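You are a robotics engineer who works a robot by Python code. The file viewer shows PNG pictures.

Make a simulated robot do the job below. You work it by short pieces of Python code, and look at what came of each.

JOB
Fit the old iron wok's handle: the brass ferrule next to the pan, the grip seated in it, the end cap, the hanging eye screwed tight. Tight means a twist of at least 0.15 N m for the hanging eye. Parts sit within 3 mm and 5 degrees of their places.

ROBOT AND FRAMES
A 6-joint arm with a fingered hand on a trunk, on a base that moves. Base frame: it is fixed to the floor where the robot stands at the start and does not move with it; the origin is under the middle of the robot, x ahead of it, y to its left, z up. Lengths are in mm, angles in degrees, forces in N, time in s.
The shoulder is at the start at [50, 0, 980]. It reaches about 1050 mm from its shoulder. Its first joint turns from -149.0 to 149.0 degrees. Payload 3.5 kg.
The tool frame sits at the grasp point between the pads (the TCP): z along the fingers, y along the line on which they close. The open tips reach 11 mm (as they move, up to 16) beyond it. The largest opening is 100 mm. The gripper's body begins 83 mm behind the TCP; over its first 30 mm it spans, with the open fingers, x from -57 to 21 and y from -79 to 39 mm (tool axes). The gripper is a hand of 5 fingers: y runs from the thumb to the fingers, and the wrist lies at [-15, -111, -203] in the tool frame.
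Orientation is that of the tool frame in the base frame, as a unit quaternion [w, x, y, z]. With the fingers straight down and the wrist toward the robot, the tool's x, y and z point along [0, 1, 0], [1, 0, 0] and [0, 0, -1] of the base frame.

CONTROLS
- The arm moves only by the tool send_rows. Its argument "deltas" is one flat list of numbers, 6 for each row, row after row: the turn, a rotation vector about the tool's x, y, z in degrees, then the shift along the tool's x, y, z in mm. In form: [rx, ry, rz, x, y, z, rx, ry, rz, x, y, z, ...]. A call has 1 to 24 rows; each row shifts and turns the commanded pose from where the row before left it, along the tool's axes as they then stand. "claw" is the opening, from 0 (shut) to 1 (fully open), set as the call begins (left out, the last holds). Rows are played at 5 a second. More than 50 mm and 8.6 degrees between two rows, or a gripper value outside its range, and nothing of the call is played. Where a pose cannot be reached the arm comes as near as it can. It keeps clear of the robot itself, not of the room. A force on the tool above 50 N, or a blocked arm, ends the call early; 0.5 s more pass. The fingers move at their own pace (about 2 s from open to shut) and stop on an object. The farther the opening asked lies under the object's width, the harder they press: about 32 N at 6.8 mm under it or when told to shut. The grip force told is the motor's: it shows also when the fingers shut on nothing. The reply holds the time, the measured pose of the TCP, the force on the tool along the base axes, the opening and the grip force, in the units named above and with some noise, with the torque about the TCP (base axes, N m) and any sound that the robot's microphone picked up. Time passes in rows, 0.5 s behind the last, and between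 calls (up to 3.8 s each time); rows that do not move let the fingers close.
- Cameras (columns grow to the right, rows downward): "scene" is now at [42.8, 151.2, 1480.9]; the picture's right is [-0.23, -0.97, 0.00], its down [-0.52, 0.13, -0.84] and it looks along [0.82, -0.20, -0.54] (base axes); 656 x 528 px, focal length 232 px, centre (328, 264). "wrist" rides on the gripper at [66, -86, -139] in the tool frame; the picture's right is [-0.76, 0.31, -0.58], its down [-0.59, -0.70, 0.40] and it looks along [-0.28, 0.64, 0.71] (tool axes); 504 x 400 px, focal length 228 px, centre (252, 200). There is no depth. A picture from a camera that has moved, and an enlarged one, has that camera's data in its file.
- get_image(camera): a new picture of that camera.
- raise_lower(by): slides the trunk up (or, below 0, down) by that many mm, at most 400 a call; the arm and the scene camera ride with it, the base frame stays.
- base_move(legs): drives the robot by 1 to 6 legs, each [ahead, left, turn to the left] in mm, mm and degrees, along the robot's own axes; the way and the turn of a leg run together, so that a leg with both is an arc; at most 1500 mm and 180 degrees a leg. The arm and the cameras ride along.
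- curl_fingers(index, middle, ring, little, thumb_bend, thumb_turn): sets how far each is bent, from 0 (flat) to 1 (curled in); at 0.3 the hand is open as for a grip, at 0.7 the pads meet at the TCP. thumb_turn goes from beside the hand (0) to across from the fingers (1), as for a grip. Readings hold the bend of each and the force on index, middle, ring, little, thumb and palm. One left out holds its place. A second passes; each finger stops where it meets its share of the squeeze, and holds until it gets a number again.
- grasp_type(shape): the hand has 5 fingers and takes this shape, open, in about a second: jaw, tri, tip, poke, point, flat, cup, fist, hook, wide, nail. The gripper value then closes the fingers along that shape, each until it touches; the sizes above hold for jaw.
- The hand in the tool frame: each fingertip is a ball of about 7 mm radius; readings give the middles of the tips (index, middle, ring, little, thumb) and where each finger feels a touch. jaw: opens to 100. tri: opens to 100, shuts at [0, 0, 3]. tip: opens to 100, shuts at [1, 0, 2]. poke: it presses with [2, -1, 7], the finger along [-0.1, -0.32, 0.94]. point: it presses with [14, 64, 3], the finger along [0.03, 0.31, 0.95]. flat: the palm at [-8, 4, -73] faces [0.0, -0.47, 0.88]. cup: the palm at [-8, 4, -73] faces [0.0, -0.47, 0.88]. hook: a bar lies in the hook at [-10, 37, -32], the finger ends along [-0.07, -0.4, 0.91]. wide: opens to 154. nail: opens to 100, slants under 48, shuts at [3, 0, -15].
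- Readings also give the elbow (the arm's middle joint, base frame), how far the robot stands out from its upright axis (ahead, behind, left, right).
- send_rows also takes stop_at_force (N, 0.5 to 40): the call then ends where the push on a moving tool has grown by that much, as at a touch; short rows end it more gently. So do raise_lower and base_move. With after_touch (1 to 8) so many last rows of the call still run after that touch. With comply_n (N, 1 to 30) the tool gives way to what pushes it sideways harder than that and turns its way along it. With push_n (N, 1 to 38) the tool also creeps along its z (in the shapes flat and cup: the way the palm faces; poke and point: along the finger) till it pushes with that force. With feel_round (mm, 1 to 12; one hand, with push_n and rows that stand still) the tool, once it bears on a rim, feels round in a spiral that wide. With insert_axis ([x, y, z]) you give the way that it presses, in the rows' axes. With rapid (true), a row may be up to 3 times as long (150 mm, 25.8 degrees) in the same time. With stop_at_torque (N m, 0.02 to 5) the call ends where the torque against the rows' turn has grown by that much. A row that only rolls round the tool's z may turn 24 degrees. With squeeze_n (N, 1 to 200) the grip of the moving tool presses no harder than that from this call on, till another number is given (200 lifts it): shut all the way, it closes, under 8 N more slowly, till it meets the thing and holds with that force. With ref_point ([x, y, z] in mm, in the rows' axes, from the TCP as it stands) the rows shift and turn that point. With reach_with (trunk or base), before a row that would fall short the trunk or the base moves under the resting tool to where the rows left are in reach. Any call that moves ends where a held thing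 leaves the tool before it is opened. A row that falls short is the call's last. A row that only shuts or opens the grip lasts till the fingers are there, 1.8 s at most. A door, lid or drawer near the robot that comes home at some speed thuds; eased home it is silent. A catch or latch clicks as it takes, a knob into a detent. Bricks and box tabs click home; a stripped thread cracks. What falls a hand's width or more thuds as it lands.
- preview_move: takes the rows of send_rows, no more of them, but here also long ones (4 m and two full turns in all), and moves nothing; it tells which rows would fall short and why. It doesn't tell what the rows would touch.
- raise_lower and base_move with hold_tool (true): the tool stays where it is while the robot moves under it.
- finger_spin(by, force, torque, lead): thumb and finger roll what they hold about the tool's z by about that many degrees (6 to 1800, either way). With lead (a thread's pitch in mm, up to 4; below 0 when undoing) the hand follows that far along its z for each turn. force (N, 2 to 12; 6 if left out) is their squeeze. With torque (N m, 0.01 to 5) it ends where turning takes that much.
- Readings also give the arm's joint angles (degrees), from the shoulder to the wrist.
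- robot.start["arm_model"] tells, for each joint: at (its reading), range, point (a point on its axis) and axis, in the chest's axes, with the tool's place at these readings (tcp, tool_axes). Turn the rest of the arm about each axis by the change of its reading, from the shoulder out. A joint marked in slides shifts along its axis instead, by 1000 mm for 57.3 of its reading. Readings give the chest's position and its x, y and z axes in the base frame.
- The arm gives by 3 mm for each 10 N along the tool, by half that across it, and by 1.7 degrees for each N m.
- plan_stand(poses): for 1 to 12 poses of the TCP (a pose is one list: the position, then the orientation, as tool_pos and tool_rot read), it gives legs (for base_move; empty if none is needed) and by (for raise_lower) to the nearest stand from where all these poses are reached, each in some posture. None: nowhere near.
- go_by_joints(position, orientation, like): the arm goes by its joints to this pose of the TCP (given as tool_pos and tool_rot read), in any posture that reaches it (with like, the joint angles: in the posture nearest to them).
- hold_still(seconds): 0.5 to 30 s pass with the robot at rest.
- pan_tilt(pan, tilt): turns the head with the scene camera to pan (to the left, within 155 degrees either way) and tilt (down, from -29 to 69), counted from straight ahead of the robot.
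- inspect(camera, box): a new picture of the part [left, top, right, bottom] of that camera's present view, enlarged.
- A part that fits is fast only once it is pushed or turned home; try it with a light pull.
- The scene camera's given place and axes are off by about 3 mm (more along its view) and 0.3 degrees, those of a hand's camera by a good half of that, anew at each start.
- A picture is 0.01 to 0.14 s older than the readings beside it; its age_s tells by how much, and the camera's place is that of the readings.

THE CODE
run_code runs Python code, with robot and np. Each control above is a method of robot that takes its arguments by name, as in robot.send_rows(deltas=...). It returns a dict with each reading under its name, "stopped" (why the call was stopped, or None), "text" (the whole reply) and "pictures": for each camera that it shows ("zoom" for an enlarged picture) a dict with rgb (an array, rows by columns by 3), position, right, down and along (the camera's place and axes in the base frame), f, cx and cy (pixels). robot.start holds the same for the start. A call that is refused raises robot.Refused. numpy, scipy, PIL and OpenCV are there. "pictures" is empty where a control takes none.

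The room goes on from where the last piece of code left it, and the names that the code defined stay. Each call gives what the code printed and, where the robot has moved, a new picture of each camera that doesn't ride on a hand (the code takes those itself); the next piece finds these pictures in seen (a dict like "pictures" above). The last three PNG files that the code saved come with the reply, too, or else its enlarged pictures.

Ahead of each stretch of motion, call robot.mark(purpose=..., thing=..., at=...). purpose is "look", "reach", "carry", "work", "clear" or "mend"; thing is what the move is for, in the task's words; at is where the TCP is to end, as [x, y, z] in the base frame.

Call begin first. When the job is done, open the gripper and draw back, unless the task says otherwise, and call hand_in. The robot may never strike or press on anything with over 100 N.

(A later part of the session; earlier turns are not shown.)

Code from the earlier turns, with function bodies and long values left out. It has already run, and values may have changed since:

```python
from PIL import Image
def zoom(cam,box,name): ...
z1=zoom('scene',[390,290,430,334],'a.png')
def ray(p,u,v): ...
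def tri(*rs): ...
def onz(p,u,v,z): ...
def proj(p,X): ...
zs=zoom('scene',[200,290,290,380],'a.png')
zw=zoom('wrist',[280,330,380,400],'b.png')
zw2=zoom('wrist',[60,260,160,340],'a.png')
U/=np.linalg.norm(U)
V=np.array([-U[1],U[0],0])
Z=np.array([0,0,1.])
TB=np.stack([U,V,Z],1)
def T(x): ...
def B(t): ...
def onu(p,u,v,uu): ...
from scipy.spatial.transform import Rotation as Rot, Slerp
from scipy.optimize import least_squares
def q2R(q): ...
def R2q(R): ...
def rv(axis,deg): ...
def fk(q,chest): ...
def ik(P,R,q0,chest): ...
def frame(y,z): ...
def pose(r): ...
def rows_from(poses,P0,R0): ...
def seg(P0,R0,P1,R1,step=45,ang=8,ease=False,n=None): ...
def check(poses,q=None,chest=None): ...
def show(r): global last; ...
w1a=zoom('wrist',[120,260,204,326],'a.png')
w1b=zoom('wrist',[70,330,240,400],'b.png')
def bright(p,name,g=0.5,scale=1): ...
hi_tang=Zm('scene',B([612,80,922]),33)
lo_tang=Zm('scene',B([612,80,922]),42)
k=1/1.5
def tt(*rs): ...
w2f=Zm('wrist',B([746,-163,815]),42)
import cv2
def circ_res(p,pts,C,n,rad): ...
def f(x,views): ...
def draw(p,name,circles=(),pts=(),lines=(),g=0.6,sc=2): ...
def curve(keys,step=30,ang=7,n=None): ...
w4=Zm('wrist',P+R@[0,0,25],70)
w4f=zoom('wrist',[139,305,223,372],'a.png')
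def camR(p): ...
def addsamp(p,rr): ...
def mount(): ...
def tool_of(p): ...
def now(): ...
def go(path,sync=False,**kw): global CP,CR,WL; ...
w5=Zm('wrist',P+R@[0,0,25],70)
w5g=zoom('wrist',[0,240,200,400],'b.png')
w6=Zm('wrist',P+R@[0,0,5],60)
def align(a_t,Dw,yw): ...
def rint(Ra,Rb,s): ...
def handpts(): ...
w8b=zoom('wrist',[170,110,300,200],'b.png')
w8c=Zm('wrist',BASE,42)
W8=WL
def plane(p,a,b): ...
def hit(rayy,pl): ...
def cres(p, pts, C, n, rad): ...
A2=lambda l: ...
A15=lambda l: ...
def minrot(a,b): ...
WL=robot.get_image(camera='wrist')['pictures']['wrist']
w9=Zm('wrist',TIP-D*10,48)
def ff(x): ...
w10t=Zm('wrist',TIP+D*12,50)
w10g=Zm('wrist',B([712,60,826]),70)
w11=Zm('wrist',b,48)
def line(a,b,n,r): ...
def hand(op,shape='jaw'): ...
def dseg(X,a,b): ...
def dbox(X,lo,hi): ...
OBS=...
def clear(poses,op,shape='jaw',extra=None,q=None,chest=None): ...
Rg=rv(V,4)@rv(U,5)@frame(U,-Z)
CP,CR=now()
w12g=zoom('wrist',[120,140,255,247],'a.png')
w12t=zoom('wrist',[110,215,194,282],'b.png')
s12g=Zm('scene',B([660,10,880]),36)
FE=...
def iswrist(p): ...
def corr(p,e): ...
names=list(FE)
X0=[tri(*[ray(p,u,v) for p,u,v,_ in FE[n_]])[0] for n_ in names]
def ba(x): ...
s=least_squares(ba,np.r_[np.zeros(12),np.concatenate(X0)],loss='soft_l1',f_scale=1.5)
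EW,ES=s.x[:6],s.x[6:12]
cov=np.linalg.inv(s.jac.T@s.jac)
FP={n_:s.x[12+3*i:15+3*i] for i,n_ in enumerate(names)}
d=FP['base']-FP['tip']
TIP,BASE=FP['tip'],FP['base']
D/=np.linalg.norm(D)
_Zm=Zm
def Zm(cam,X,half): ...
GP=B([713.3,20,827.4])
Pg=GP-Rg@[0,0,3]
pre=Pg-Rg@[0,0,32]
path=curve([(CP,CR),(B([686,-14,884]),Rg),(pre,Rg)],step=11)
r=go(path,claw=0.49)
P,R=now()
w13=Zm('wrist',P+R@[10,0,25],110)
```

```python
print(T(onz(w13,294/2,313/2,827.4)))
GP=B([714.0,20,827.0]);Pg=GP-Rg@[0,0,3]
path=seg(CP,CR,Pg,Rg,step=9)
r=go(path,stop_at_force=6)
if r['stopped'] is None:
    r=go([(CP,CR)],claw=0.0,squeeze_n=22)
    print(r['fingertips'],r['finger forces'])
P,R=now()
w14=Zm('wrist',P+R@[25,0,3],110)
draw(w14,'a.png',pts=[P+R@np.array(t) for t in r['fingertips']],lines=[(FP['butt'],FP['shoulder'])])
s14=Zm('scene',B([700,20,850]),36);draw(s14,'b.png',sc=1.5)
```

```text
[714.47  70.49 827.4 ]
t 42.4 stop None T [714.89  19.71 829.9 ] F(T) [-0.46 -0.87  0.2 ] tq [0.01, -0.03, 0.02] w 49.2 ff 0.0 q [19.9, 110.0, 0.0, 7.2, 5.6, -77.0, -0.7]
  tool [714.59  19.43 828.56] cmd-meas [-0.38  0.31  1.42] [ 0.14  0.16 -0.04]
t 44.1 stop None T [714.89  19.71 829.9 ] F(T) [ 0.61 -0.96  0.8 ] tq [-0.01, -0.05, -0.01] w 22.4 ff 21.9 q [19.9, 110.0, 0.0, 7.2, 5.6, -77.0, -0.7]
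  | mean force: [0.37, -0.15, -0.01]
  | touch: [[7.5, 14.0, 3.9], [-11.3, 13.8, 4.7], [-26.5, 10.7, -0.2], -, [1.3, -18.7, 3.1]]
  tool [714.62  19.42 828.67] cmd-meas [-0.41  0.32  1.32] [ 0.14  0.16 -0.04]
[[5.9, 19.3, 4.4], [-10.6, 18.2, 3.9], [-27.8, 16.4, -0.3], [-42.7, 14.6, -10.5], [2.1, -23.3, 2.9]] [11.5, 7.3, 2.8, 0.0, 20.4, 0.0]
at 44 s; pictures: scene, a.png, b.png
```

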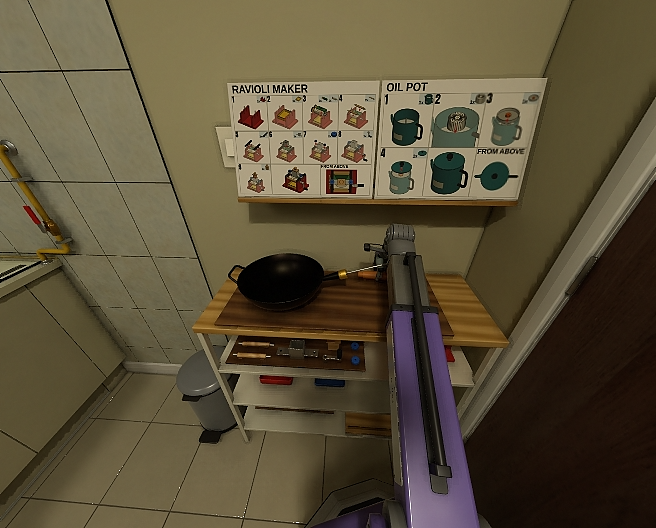

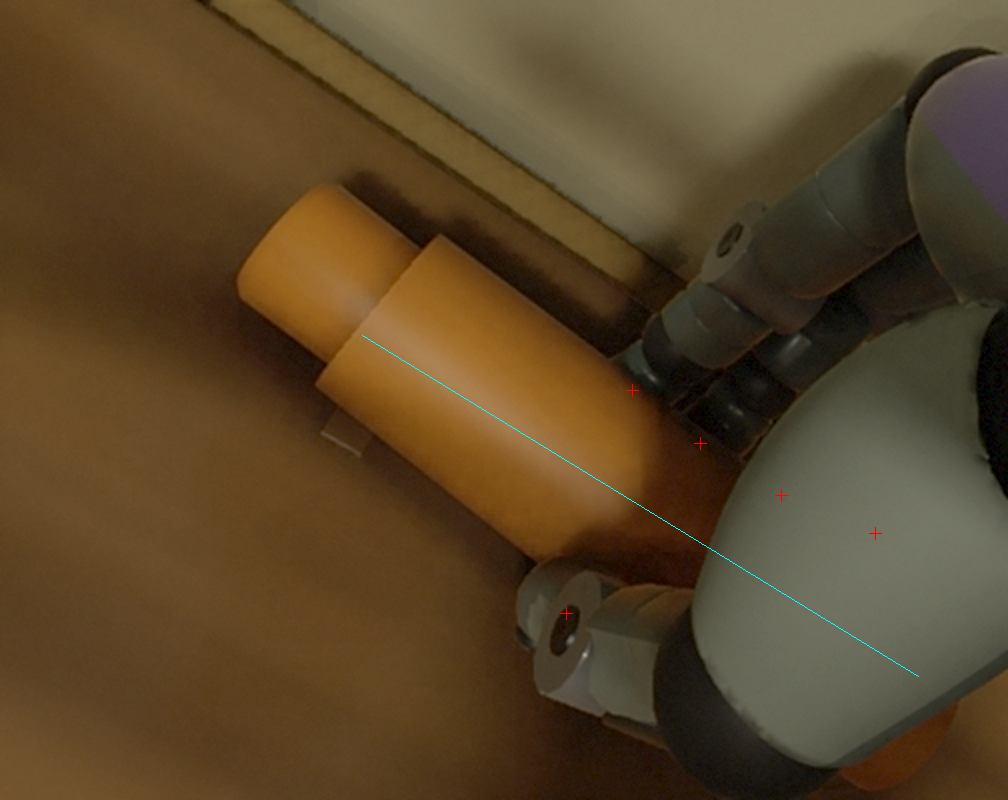

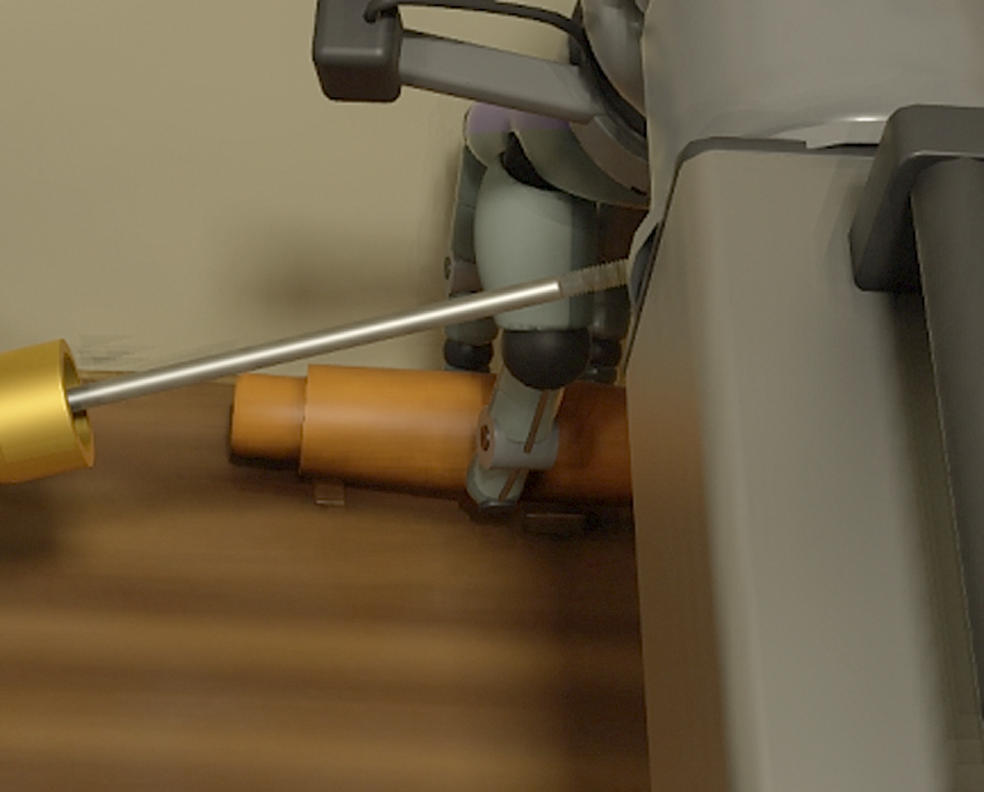

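```python
P,R=now()
sc_=onz(w14,378/2,310/2,828); print(T(sc_))
mid=P+R@[3,-2.3,3]; g=(sc_-mid); g/=np.linalg.norm(g); g=B([T(g)[0],T(g)[1],0]); g/=np.linalg.norm(g); print(T(g))
g_t=R.T@g; te_t=R.T@(sc_+g*18.5-P); print(g_t,te_t)
GS=np.array(line(te_t-g_t*8,te_t-g_t*120,9,17))
Ri=align(g_t,D,U*np.cos(np.radians(8))-Z*np.sin(np.radians(8))); 
Pi=TIP-D*14-Ri@te_t
CP,CR=P,R
keys=[(CP,CR),(CP+Z*20-V*5,CR),(B([702,-32,872]),rint(CR,Ri,.15)),(B([660,-72,925]),rint(CR,Ri,.6)),(Pi,Ri)]
path=curve(keys,step=18,ang=6)
clear(path+[(Pi+D*l,Ri) for l in (60,120,169)],24,extra=None)
for P_,R_ in path:
    X=(P_+GS[:,:3]@R_.T)@TB; print({k_:int((f_(X)-GS[:,3]).min()) for k_,f_ in OBS.items() if k_ in('tang','eye')},end=' ')
```

```text
[717.61  70.86 828.  ]
[0.11 0.99 0.  ]
[0.99 0.11 0.08] [69.55  5.05  6.21]
[715.  16. 846.] q [ 20.  111.    7.6   6.  -78.   -1. ] {'tang': 24, 'wall': 13, 'ledge': 28, 'board': 23}
[714.   7. 856.] q [ 21.  112.    7.8   5.  -80.   -2. ] {'wall': 14, 'ledge': 19}
[710. -10. 862.] q [ 22.  113.    7.9   6.  -81.   -4. ] {'wall': 18, 'ledge': 15}
[704. -27. 869.] q [ 24.  114.    7.9   6.  -82.   -5. ] {'wall': 23, 'ledge': 14}
[698. -39. 877.] q [ 25.  115.    7.9   5.  -83.   -7. ] {'wall': 28, 'ledge': 12}
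[691. -50. 888.] q [ 25. 116.   8.   5. -85.  -9.] {'ledge': 14}
[681. -61. 900.] q [ 26. 117.   8.   4. -86. -11.] {'ledge': 20}
[671. -69. 912.] q [ 26.  119.    7.9   3.  -88.  -12. ] {'ledge': 21}
[661. -72. 924.] q [ 26.  120.    7.8   1.  -90.  -13. ] {'ledge': 18}
[650. -72. 936.] q [ 26.  122.    7.7  -0.  -91.  -14. ] {'ledge': 19}
[639. -72. 948.] q [ 25.  123.    7.6  -2.  -93.  -16. ] {'ledge': 21}
[627. -72. 960.] q [ 25.  125.    7.5  -3.  -95.  -17. ] {'ledge': 26}
[615. -72. 973.] q [ 24.  126.    7.4  -5.  -96.  -18. ] {'ledge': 22}
[615. -15. 954.] q [ 18.  125.    6.6  -8.  -96.  -13. ] {'tang': 17}
[615.  42. 936.] q [ 11.  123.    6.1 -11.  -95.   -7. ] {'tang': 3}
[615.  89. 921.] q [  6. 122.   6. -14. -95.  -2.] {'tang': 3}
{'tang': 110, 'eye': 65} {'tang': 106, 'eye': 61} {'tang': 102, 'eye': 53} {'tang': 97, 'eye': 48} {'tang': 90, 'eye': 46} {'tang': 81, 'eye': 46} {'tang': 69, 'eye': 47} {'tang': 56, 'eye': 48} {'tang': 42, 'eye': 53} {'tang': 29, 'eye': 59} {'tang': 15, 'eye': 67} {'tang': 4, 'eye': 76} {'tang': 2, 'eye': 87}
at 44 s; pictures: none, as the robot has not moved
```

```python
robot.mark(purpose='carry',thing='grip',at=list(Pi+D*169))
r=go(path)
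print(r['fingertips'],r['finger forces'])
P,R=now()
te=P+R@te_t
w15=Zm('wrist',te-D*5,75); s15=Zm('scene',te-D*20,27)
cs=[(te,R@g_t,11.5),(te-R@g_t*18.5,R@g_t,15.5)]
draw(w15,'a.png',circles=cs,lines=[(TIP-D*60,BASE)],pts=[TIP]);draw(s15,'b.png',circles=cs,lines=[(TIP-D*60,BASE)],pts=[TIP],sc=1.5)
```

```text
t 47.2 stop None T [612.85 -70.68 973.4 ] F(T) [-0.04 -0.22 -0.4 ] tq [-0.01, 0.0, 0.04] w 21.2 ff 21.2 q [24.3, 126.2, 0.0, 7.3, -4.9, -96.7, -17.9]
  | touch: [[5.9, 13.8, 4.6], [-11.4, 13.9, 3.7], [-27.0, 12.3, -0.3], [-42.9, 10.2, -8.1], [-1.2, -19.3, 3.1]]
  tool [613.09 -72.09 972.99] cmd-meas [ 1.81 -0.19 -0.27] [-0.35 -0.15 -0.34]
[[6.3, 17.9, 4.2], [-10.6, 18.2, 3.9], [-27.6, 16.5, 0.4], [-43.1, 14.1, -11.1], [-0.6, -22.6, 3.0]] [11.8, 7.0, 3.4, 0.3, 22.6, 0.0]
at 47 s; pictures: scene, a.png, b.png
```

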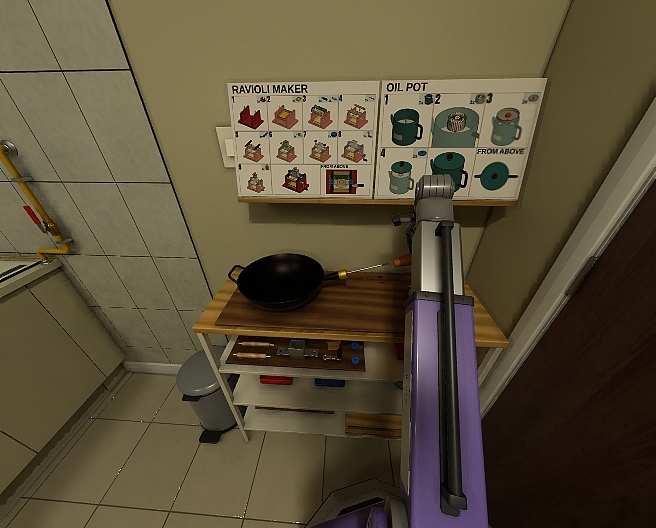

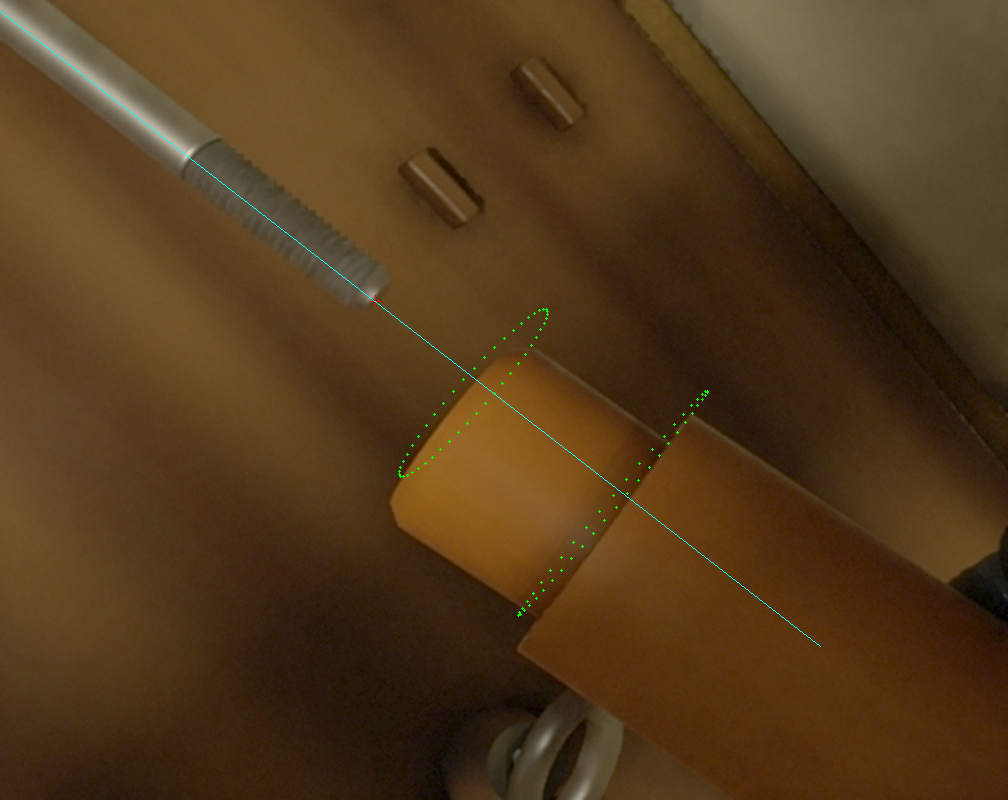

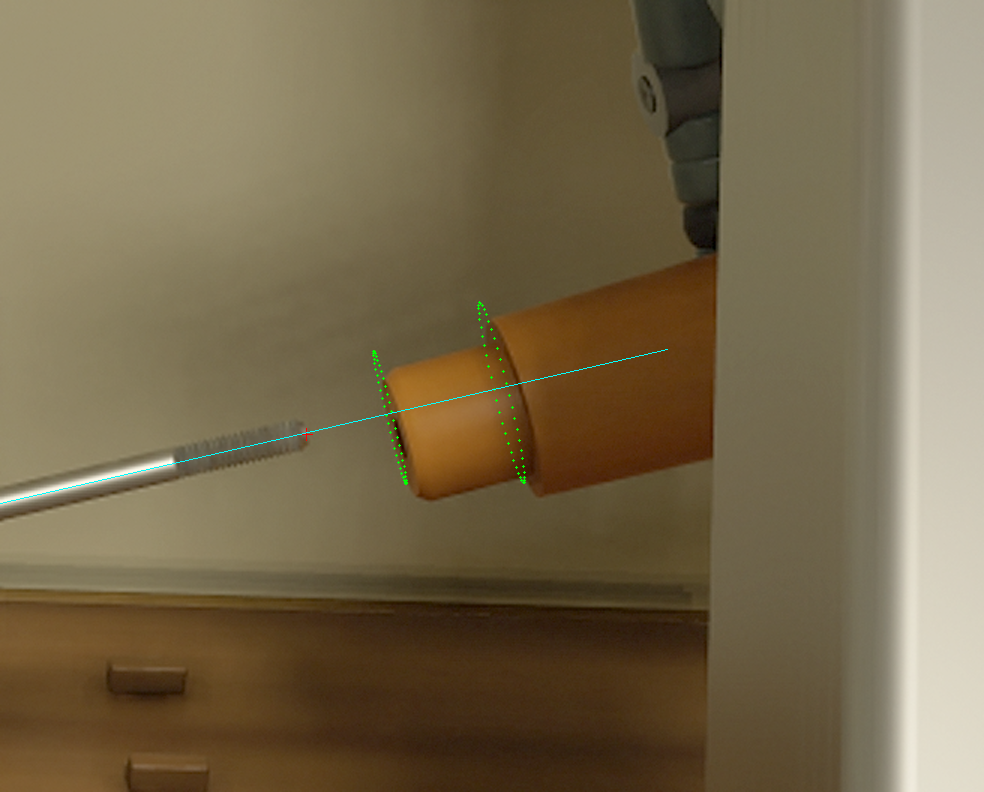

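```python
from scipy.ndimage import map_coordinates, gaussian_filter, gaussian_filter1d
def ZmAvg(cam,X,half,n=3):
    ps=[Zm(cam,X,half) for i in range(n)]; p=dict(ps[-1]); p['rgb']=np.mean([q['rgb'].astype(float) for q in ps],0); return p
def edge(p,uv,nrm,w,tl=4):
    im=p.setdefault('_g',gaussian_filter((p['rgb']/255.)**.6,(.6,.6,0)))
    t=np.arange(-w,w+.01,.25);tg=np.array([-nrm[1],nrm[0]]);o=np.arange(-tl,tl+1)
    pts=uv+t[:,None,None]*nrm+o[None,:,None]*tg
    if pts.min()<1 or pts[...,0].max()>im.shape[1]-2 or pts[...,1].max()>im.shape[0]-2: return None
    prof=np.stack([map_coordinates(im[...,c],[pts[...,1]-.5,pts[...,0]-.5],order=1).mean(1) for c in range(3)],1)
    gr=np.linalg.norm(gaussian_filter1d(prof,2,axis=0,order=1),axis=1); i=np.argmax(gr)
    if i<2 or i>len(t)-3: return None
    return uv+t[i]*nrm
def sil(p,A,n,ss,rf,w):
    out=[]
    for s_ in ss:
        X=A+n*s_;m=np.cross(n,X-p['position']);m/=np.linalg.norm(m)
        for sg in (1,-1):
            uv=proj(p,X+sg*m*rf(s_));tg=proj(p,X+n+sg*m*rf(s_+1))-uv;tg/=np.linalg.norm(tg)
            e=edge(p,uv,np.array([-tg[1],tg[0]]),w)
            if e is not None: out.append((p,e,sg))
    return out
def silres(obs,A,n,rf):
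    out=[]
    for p,e,sg in obs:
        o,d=ray(p,*e);m=np.cross(n,d);m/=np.linalg.norm(m)
        s_=np.linalg.lstsq(np.stack([n,-d],1),o-A,rcond=None)[0][0]
        out.append((o-A)@m*sg-rf(s_))
    return np.array(out)
def drawobs(p,obs,name,sc=2,**kw):
    draw(p,name,sc=sc,**kw);im=np.array(Image.open(name))
    for q,e,_ in obs:
        if q is p: cv2.circle(im,(int(e[0]*sc),int(e[1]*sc)),2,(255,0,255),-1)
    Image.fromarray(im).save(name)
N_=np.cross(U,D);N_/=np.linalg.norm(N_);U_=np.cross(D,N_)
def fit_tang(views,ss):
    A,n=TIP.copy(),D.copy()
    for it,w in enumerate((6,4)):
        obs=sum([sil(p,A,n,ss,lambda s:3.0,w) for p in views],[])
        def f(x):
            n=D+x[2]*U_+x[3]*N_;return np.r_[silres(obs,TIP+x[0]*U_+x[1]*N_,n/np.linalg.norm(n),lambda s:x[4]),x[2:4]*3]
        s=least_squares(f,[0,0,0,0,3],loss='soft_l1',f_scale=.1);x=s.x
        A=TIP+x[0]*U_+x[1]*N_;n=D+x[2]*U_+x[3]*N_;n/=np.linalg.norm(n)
    print('tang',x[:2],np.degrees(x[2:4]),x[4],'rms',np.sqrt(np.median(s.fun**2)).round(3));return A,n,obs
def fit_grip(views,A,n,stations,ws=(10,6,4)):
    pr=[11.5,15.3,.038]
    for w in ws:
        rf=lambda s:pr[0] if -s<18.5 else pr[1]+pr[2]*(-s-18.5)
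        obs=sum([sil(p,A,n,-np.array(st,float),rf,w) for p,st in zip(views,stations)],[])
        A0,n0=A,n
        def f(x):
            n=n0+x[2]*U_+x[3]*N_
            return np.r_[silres(obs,A0+x[0]*U_+x[1]*N_,n/np.linalg.norm(n),lambda s:x[4] if -s<18.5 else x[5]+x[6]*(-s-18.5))]
        s=least_squares(f,[0,0,0,0]+pr,loss='soft_l1',f_scale=.1);x=s.x;pr=list(x[4:])
        A=A0+x[0]*U_+x[1]*N_;n=n0+x[2]*U_+x[3]*N_;n/=np.linalg.norm(n)
    print('grip profile',np.array(pr)*[1,1,100],'rms',np.sqrt(np.median(s.fun**2)).round(3));return A,n,obs
w15=ZmAvg('wrist',te-D*3,100); s15=ZmAvg('scene',te+D*5,30)
TA,Tn,obsT=fit_tang([w15,s15],np.arange(25,90,3))
te0,e_=tri(ray(Zm('wrist',te-D*5,75),461/2,434/2),ray(Zm('scene',te-D*20,27),400/1.5,436/1.5));print(T(te0),e_)
n0=te0-(P+R@[2,-2.7,3.5]);n0/=np.linalg.norm(n0)
GA,Gn,obsG=fit_grip([w15,s15],te0,n0,[[4,6,8,10,12,14]+list(range(22,56,2)),[4,6,8,10,12,14]+list(range(22,48,2))])
e=GA-TA;print('off u,n,ax',e@U_,e@N_,e@D,'ang',np.degrees([(Gn-Tn)@U_,(Gn-Tn)@N_]),'tool',R.T@(GA-P),R.T@Gn)
drawobs(w15,obsG+obsT,'a.png',lines=[(TA-Tn*60,TA+Tn*100),(GA,GA-Gn*60)]);drawobs(s15,obsG+obsT,'b.png',sc=1.5,lines=[(TA-Tn*60,TA+Tn*100),(GA,GA-Gn*60)])
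```

```text
tang [ 0.65 -1.28] [ 0.28 -0.24] 2.178410291530558 rms 0.083
[606.7   -7.44 949.7 ] [0.46959261375638117, 0.46959261375638517]
grip profile [11.65 15.49  2.49] rms 0.112
off u,n,ax -5.556464132424619 -0.6062747905238982 -15.153022694444271 ang [-4.05  0.91] tool [68.41  1.8   8.89] [1.   0.04 0.08]
at 47 s; pictures: a.png, b.png
```

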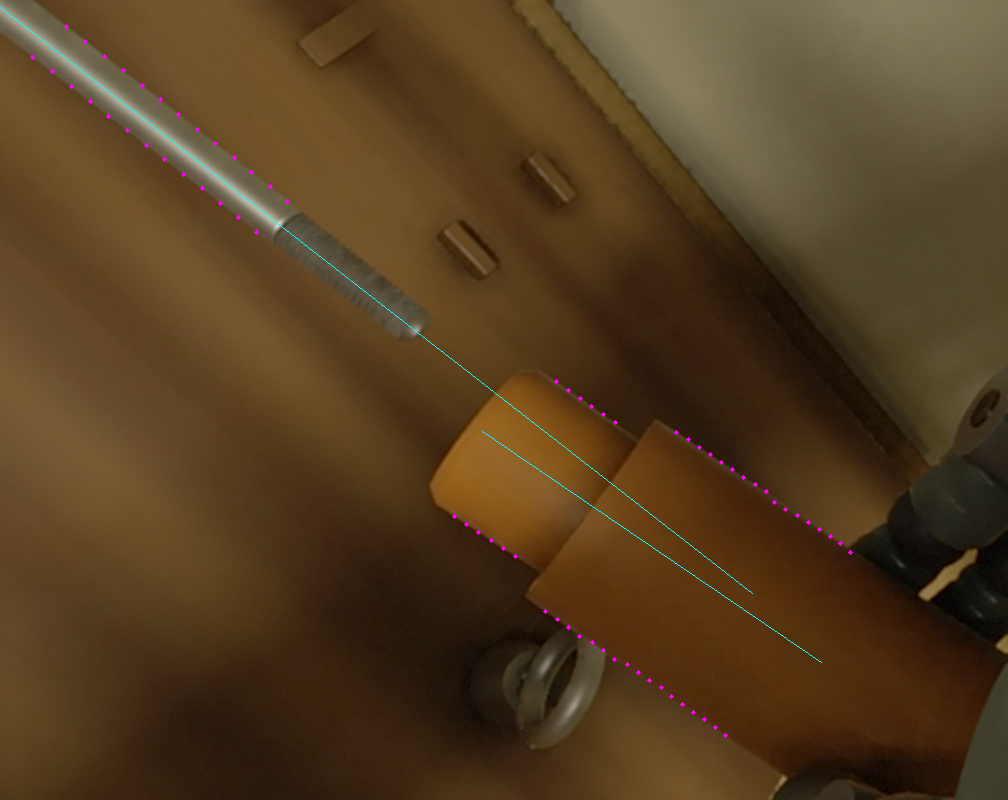

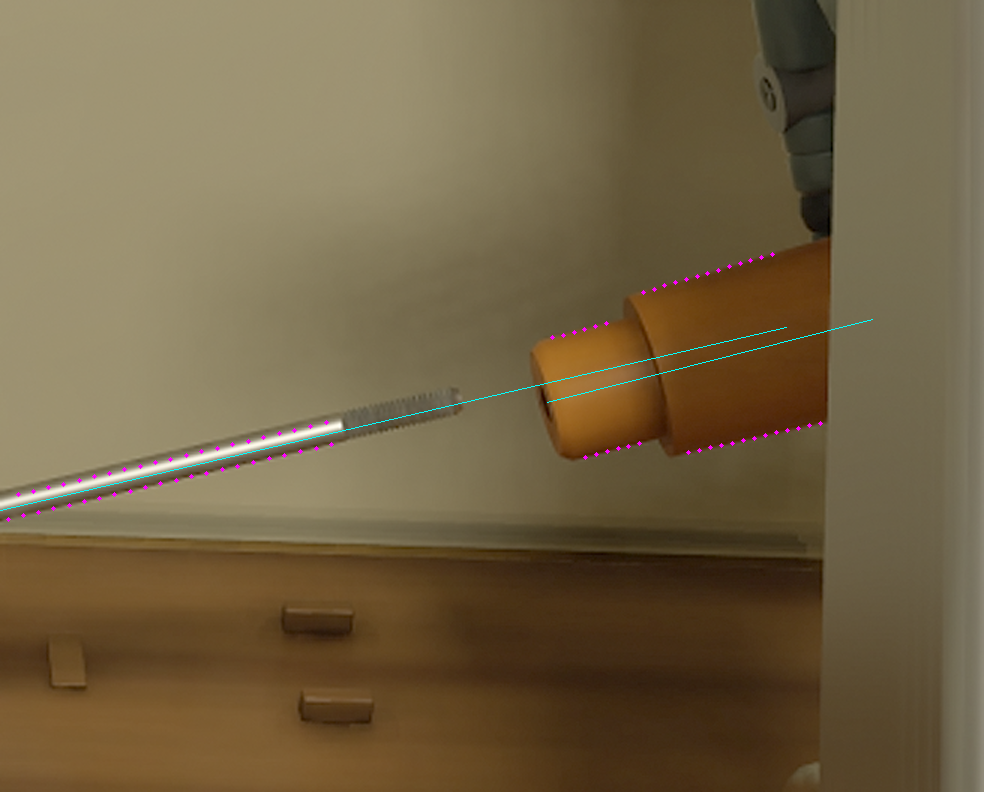

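```python
def fit_tang(views,stations):
    A,n=TIP.copy(),D.copy()
    for it,w in enumerate((4,3)):
        obs=sum([sil(p,A,n,ss,lambda s:2.9,w) for p,ss in zip(views,stations)],[])
        def f(x):
            n=D+x[2]*U_+x[3]*N_;return np.r_[silres(obs,TIP+x[0]*U_+x[1]*N_,n/np.linalg.norm(n),lambda s:x[4] if s<21.5 else 3.0),x[2:4]*100]
        s=least_squares(f,[0,0,0,0,2.8],loss='soft_l1',f_scale=.1);x=s.x
        A=TIP+x[0]*U_+x[1]*N_;n=D+x[2]*U_+x[3]*N_;n/=np.linalg.norm(n)
    print('tang',x[:2],np.degrees(x[2:4]),x[4],'rms',np.sqrt(np.median(s.fun**2)).round(3));return A,n,obs
TA,Tn,obsT=fit_tang([w15,s15],[list(np.arange(4,20,1.3))+list(range(25,70,4)),np.arange(4,20,1.3)])
e=GA-TA;print('off u,n,ax',e@U_,e@N_,e@D,'ang',np.degrees([(Gn-Tn)@U_,(Gn-Tn)@N_]))
drawobs(w15,obsG+obsT,'a.png',lines=[(TA-Tn*60,TA+Tn*100),(GA,GA-Gn*60)]);drawobs(s15,obsG+obsT,'b.png',sc=1.5,lines=[(TA-Tn*60,TA+Tn*100),(GA,GA-Gn*60)])
```

```text
tang [ 0.92 -0.66] [0.13 0.03] 2.7203013676188235 rms 0.066
off u,n,ax -5.834743403516529 -1.2236693734001416 -15.153022694444275 ang [-3.9   0.65]
at 47 s; pictures: a.png, b.png
```

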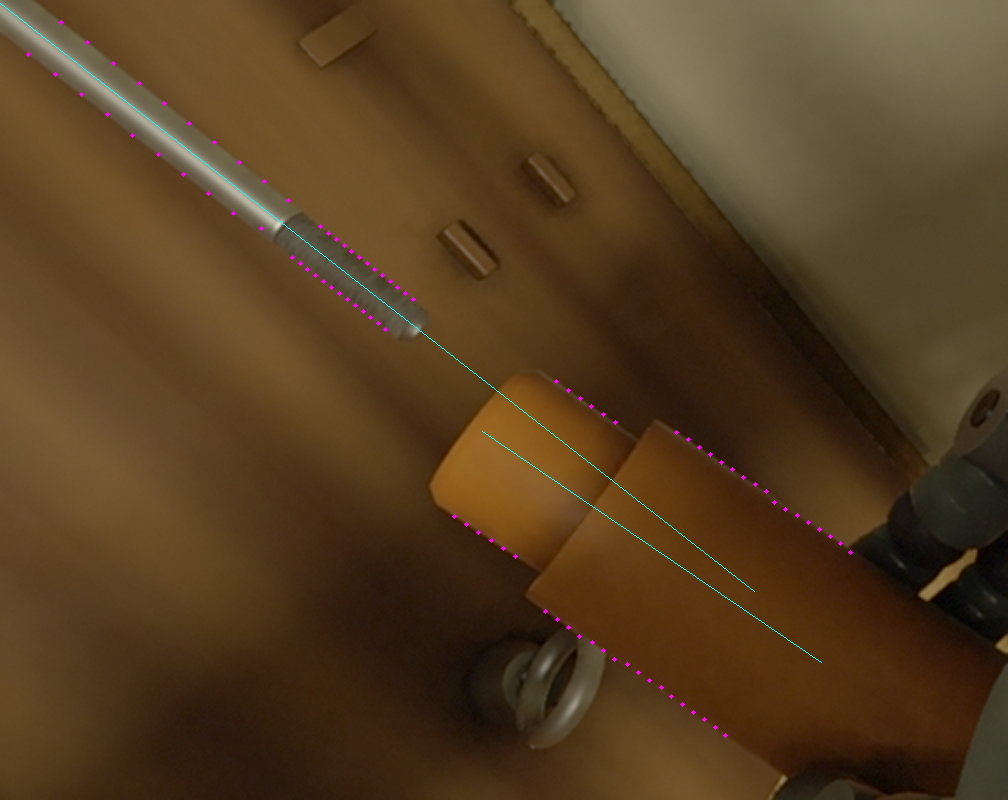

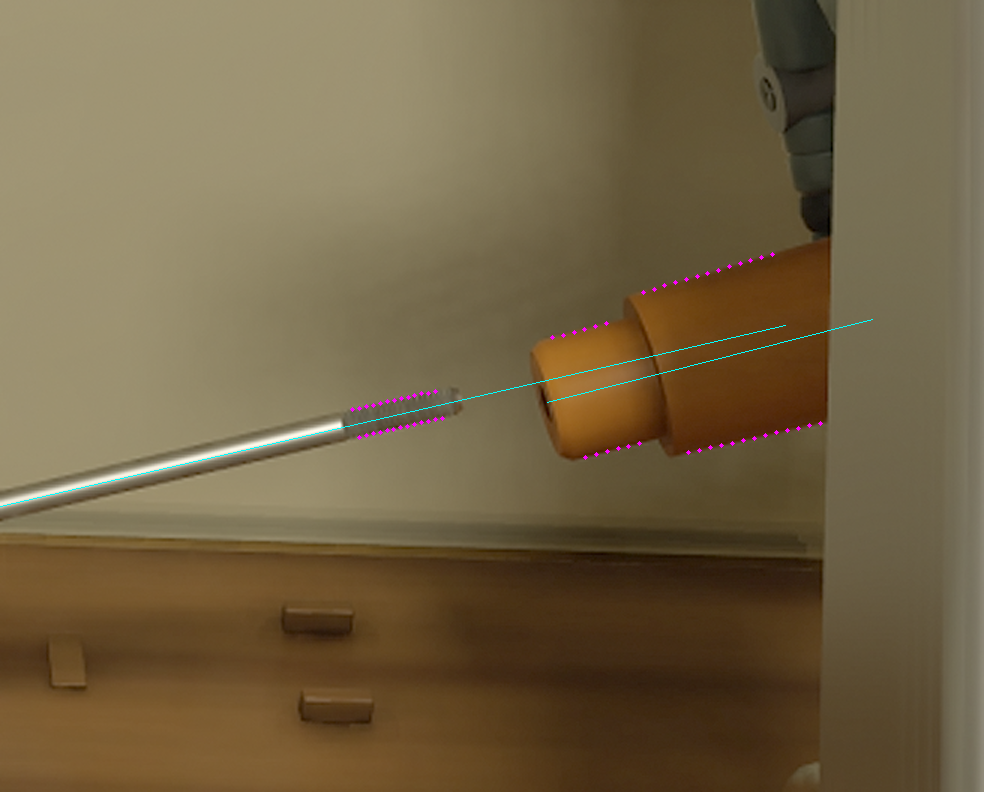

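```python
def rel(Rw,about,shift):
    # commanded pose after turning the real tool by Rw about a world point and shifting it
    P,R=now(); Pn=about+Rw@(P-about)+shift
    return CP+(Pn-P),Rw@CR
te_t,g_t=R.T@(GA-P),R.T@Gn
def measure_grip(half=100):
    global w15,s15,GA,Gn,TA,Tn,te_t,g_t
    P,R=now(); te=P+R@te_t
    w15=ZmAvg('wrist',te-D*3,half); s15=ZmAvg('scene',te+D*0,30)
    TA,Tn,obsT=fit_tang([w15,s15],[list(np.arange(4,20,1.3))+list(range(25,70,4)),np.arange(4,20,1.3)])
    GA,Gn,obsG=fit_grip([w15,s15],te,R@g_t,[[4,6,8,10,12,14]+list(range(22,56,2)),[4,6,8,10,12,14]+list(range(22,48,2))],ws=(14,8,4,4))
    e=GA-TA;print('off u,n,ax',np.round([e@U_,e@N_,e@D],2),'ang',np.degrees([(Gn-D)@U_,(Gn-D)@N_]),'tool',R.T@(GA-P),R.T@Gn*100)
    te_t,g_t=R.T@(GA-P),R.T@Gn
    drawobs(w15,obsG+obsT,'a.png',lines=[(TA-Tn*60,TA+Tn*100),(GA,GA-Gn*60)]);drawobs(s15,obsG+obsT,'b.png',sc=1.5,lines=[(TA-Tn*60,TA+Tn*100),(GA,GA-Gn*60)])
Pn,Rn=rel(minrot(Gn,D),GA,(TA-D*3.5)-GA)
r=go(seg(CP,CR,Pn,Rn,n=4)+[(Pn,Rn)])
print(r['fingertips'],r['finger forces'])
measure_grip()
```

```text
t 48.7 stop None T [615.82 -59.93 972.2 ] F(T) [ 0.03 -0.1  -0.6 ] tq [-0.05, -0.02, 0.0] w 21.2 ff 22.2 q [22.3, 126.2, 0.0, 7.1, -7.9, -95.8, -13.4]
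  | touch: [[5.9, 13.2, 3.8], [-10.8, 13.8, 4.0], [-27.1, 13.1, -0.1], [-43.4, 9.5, -7.7], [-0.7, -18.7, 3.0]]
  tool [614.01 -59.57 973.95] cmd-meas [ 2.17 -1.19 -2.82] [-0.07 -0.22 -0.11]
[[6.3, 17.9, 4.2], [-10.6, 18.2, 3.9], [-27.6, 16.5, 0.4], [-43.1, 14.1, -11.1], [-0.6, -22.6, 3.0]] [11.9, 7.1, 3.4, 0.3, 22.5, 0.0]
tang [-0.27  0.18] [0.03 0.01] 2.721041145019167 rms 0.056
grip profile [11.64 15.37  3.31] rms 0.111
off u,n,ax [ 0.76  1.2  -3.33] ang [-0.47  0.59] tool [68.34  2.03  9.67] [99.71  3.36  6.84]
at 49 s; pictures: scene, a.png, b.png
```

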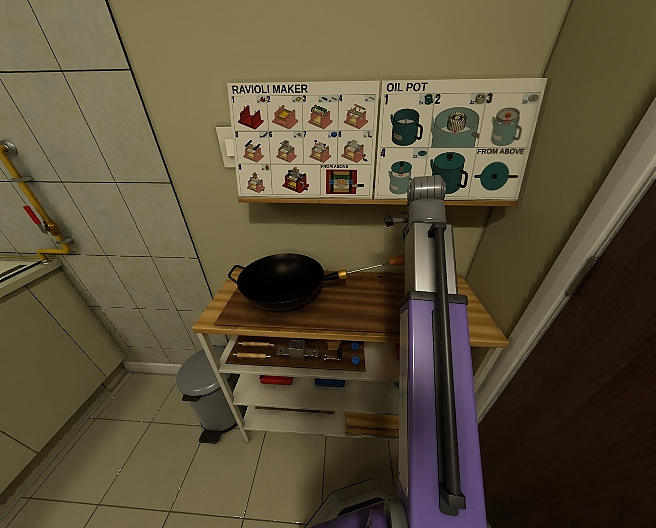

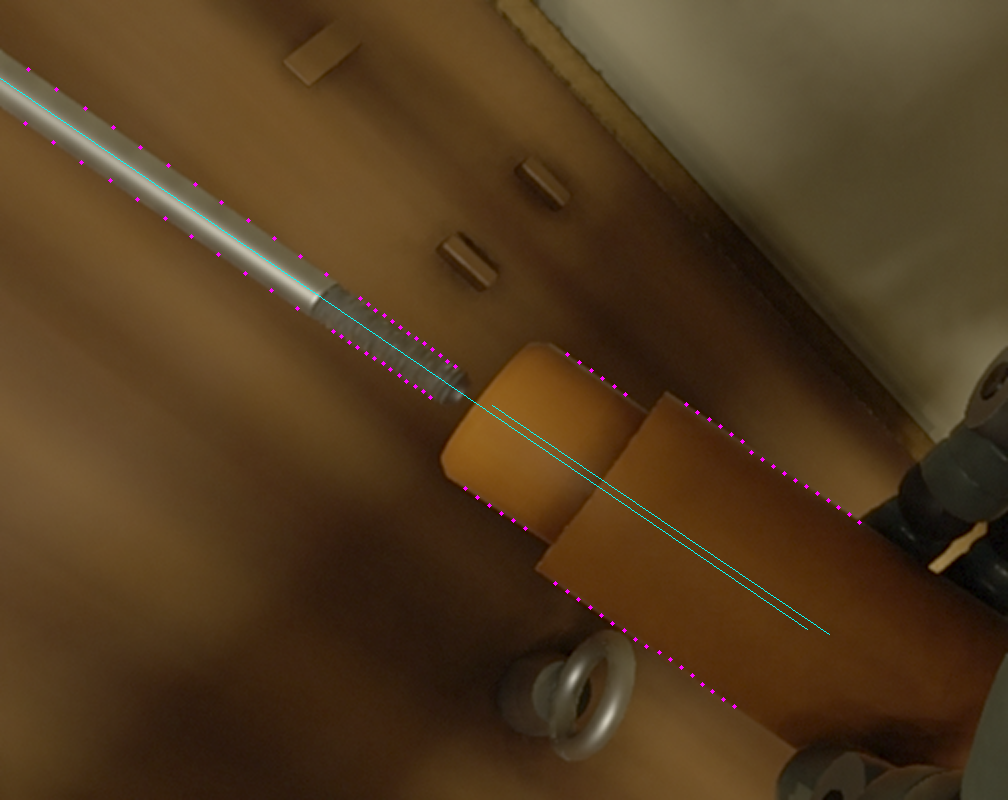

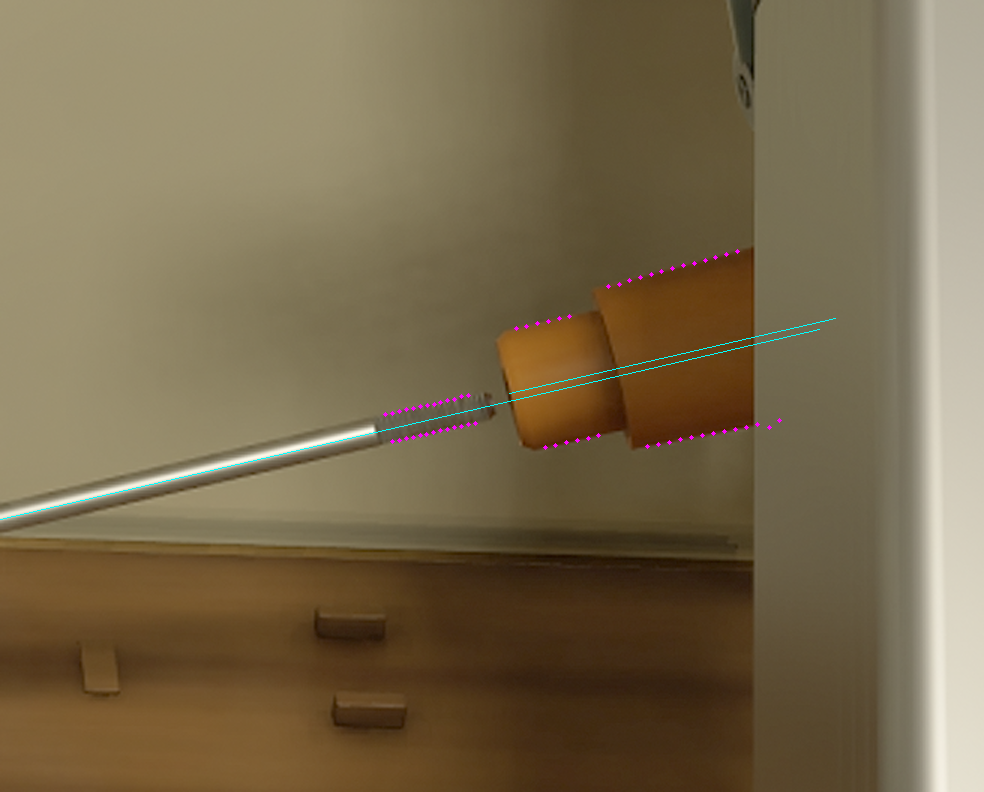

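```python
Pn,Rn=rel(minrot(Gn,D),GA,(TA-D*1.2)-GA)
r=go(seg(CP,CR,Pn,Rn,n=2)+[(Pn,Rn)])
measure_grip()
```

```text
t 49.7 stop None T [616.11 -58.48 969.8 ] F(T) [ 0.52  0.68 -0.7 ] tq [0.02, -0.02, -0.02] w 21.3 ff 22.3 q [21.7, 126.1, 0.0, 7.0, -9.1, -95.6, -13.2]
  | touch: [[6.1, 14.1, 4.3], [-10.7, 12.9, 3.7], [-27.0, 11.9, -0.5], -, [0.4, -19.0, 3.0]]
  tool [612.56 -58.73 971.85] cmd-meas [ 2.3  -0.13 -1.85] [-0.13 -0.09 -0.12]
tang [-1.17  0.62] [0.28 0.02] 2.6714053718061495 rms 0.052
grip profile [11.6  15.29  3.54] rms 0.103
off u,n,ax [ 0.66 -1.14 -1.92] ang [ 0.53 -0.68] tool [68.39  1.85  8.99] [99.61  4.43  7.65]
at 50 s; pictures: scene, a.png, b.png
```

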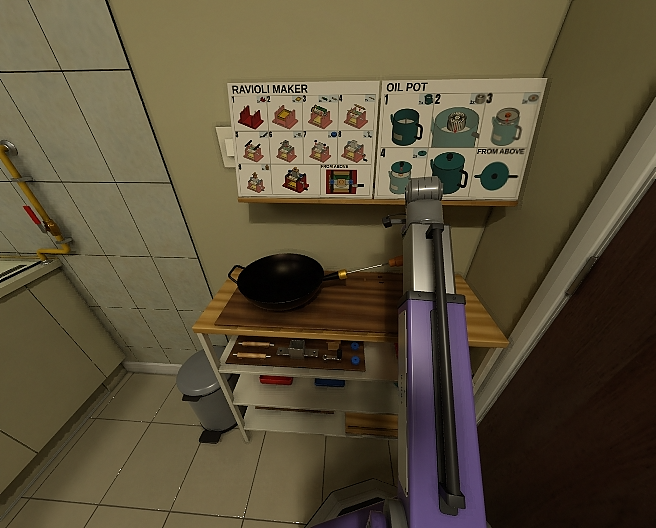

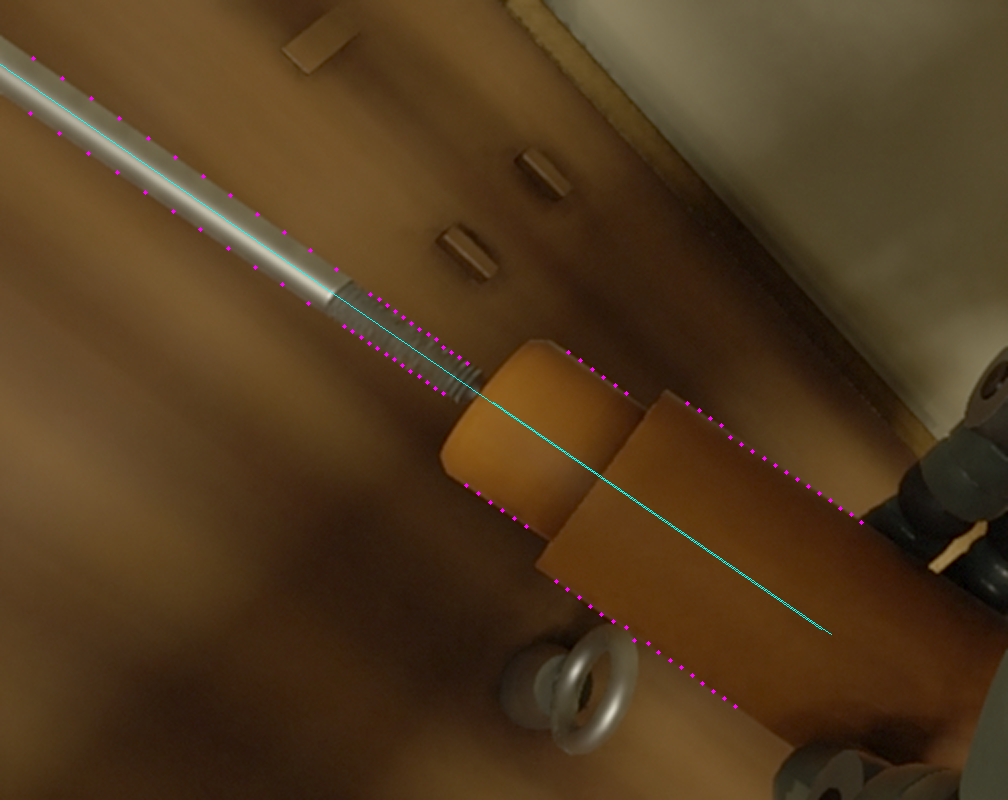

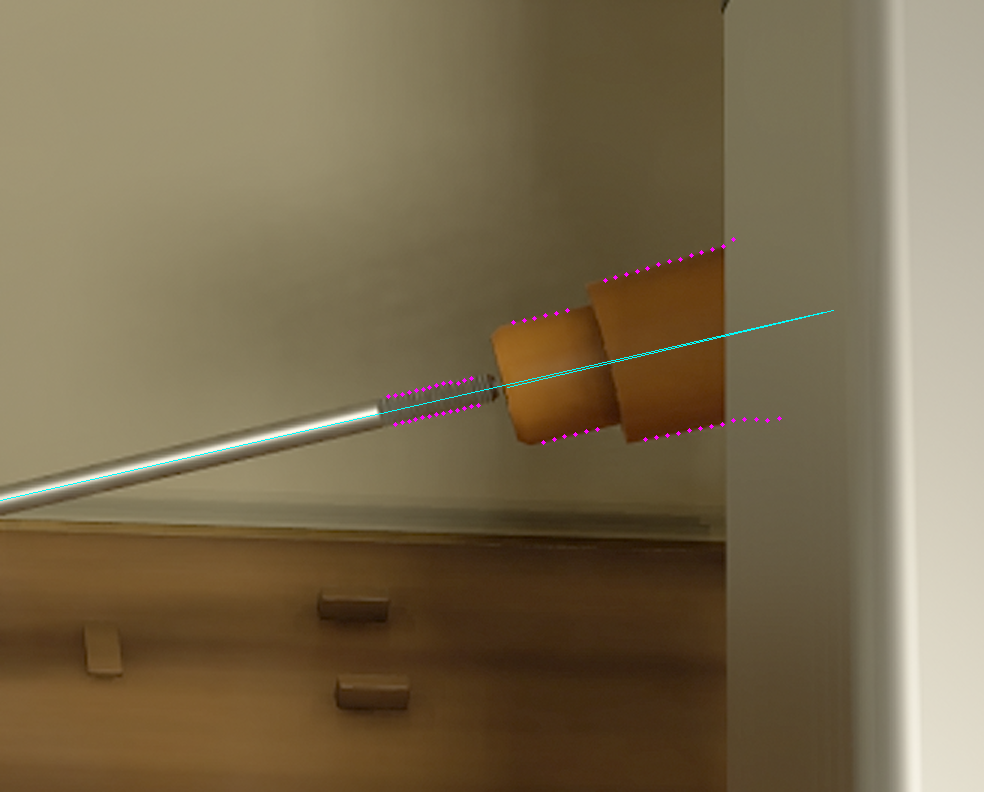

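```python
off=-0.4*U_+0.7*N_
path=[(CP+off+D*l,CR) for l in (0.7,1.8,3,4.5,6.5,9,13,18,24,30)]
r=go(path,stop_at_force=4)
print(r['fingertips'],r['finger forces'])
P,R=now();te=P+R@te_t;e=te-TIP;print(e@U_,e@N_,e@D)
w16=Zm('wrist',te,100);s16=Zm('scene',te,36);draw(w16,'a.png',lines=[(TIP-D*60,BASE)]);draw(s16,'b.png',sc=1.5,lines=[(TIP-D*60,BASE)])
```

```text
t 52.2 stop None T [613.16 -29.15 962.5 ] F(T) [ 0.15 -0.48 -1.9 ] tq [-0.02, 0.0, 0.0] w 21.3 ff 21.5 q [18.2, 125.7, 0.0, 6.6, -10.9, -95.7, -10.3]
  | touch: [[6.1, 13.7, 3.4], [-11.3, 13.4, 4.2], [-27.4, 11.6, 1.2], -, [-1.4, -19.1, 3.0]]
  tool [612.42 -28.28 962.37] cmd-meas [ 1.98 -1.82 -0.93] [-0.19  0.02 -0.11]
[[6.3, 17.9, 4.2], [-10.6, 18.2, 3.9], [-27.2, 17.1, 1.2], [-43.1, 14.1, -11.1], [-0.4, -22.6, 2.8]] [12.3, 6.9, 3.0, 0.1, 22.0, 0.0]
-0.6232675616086697 -0.30621774898062337 29.953593422645802
at 52 s; pictures: scene, a.png, b.png
```

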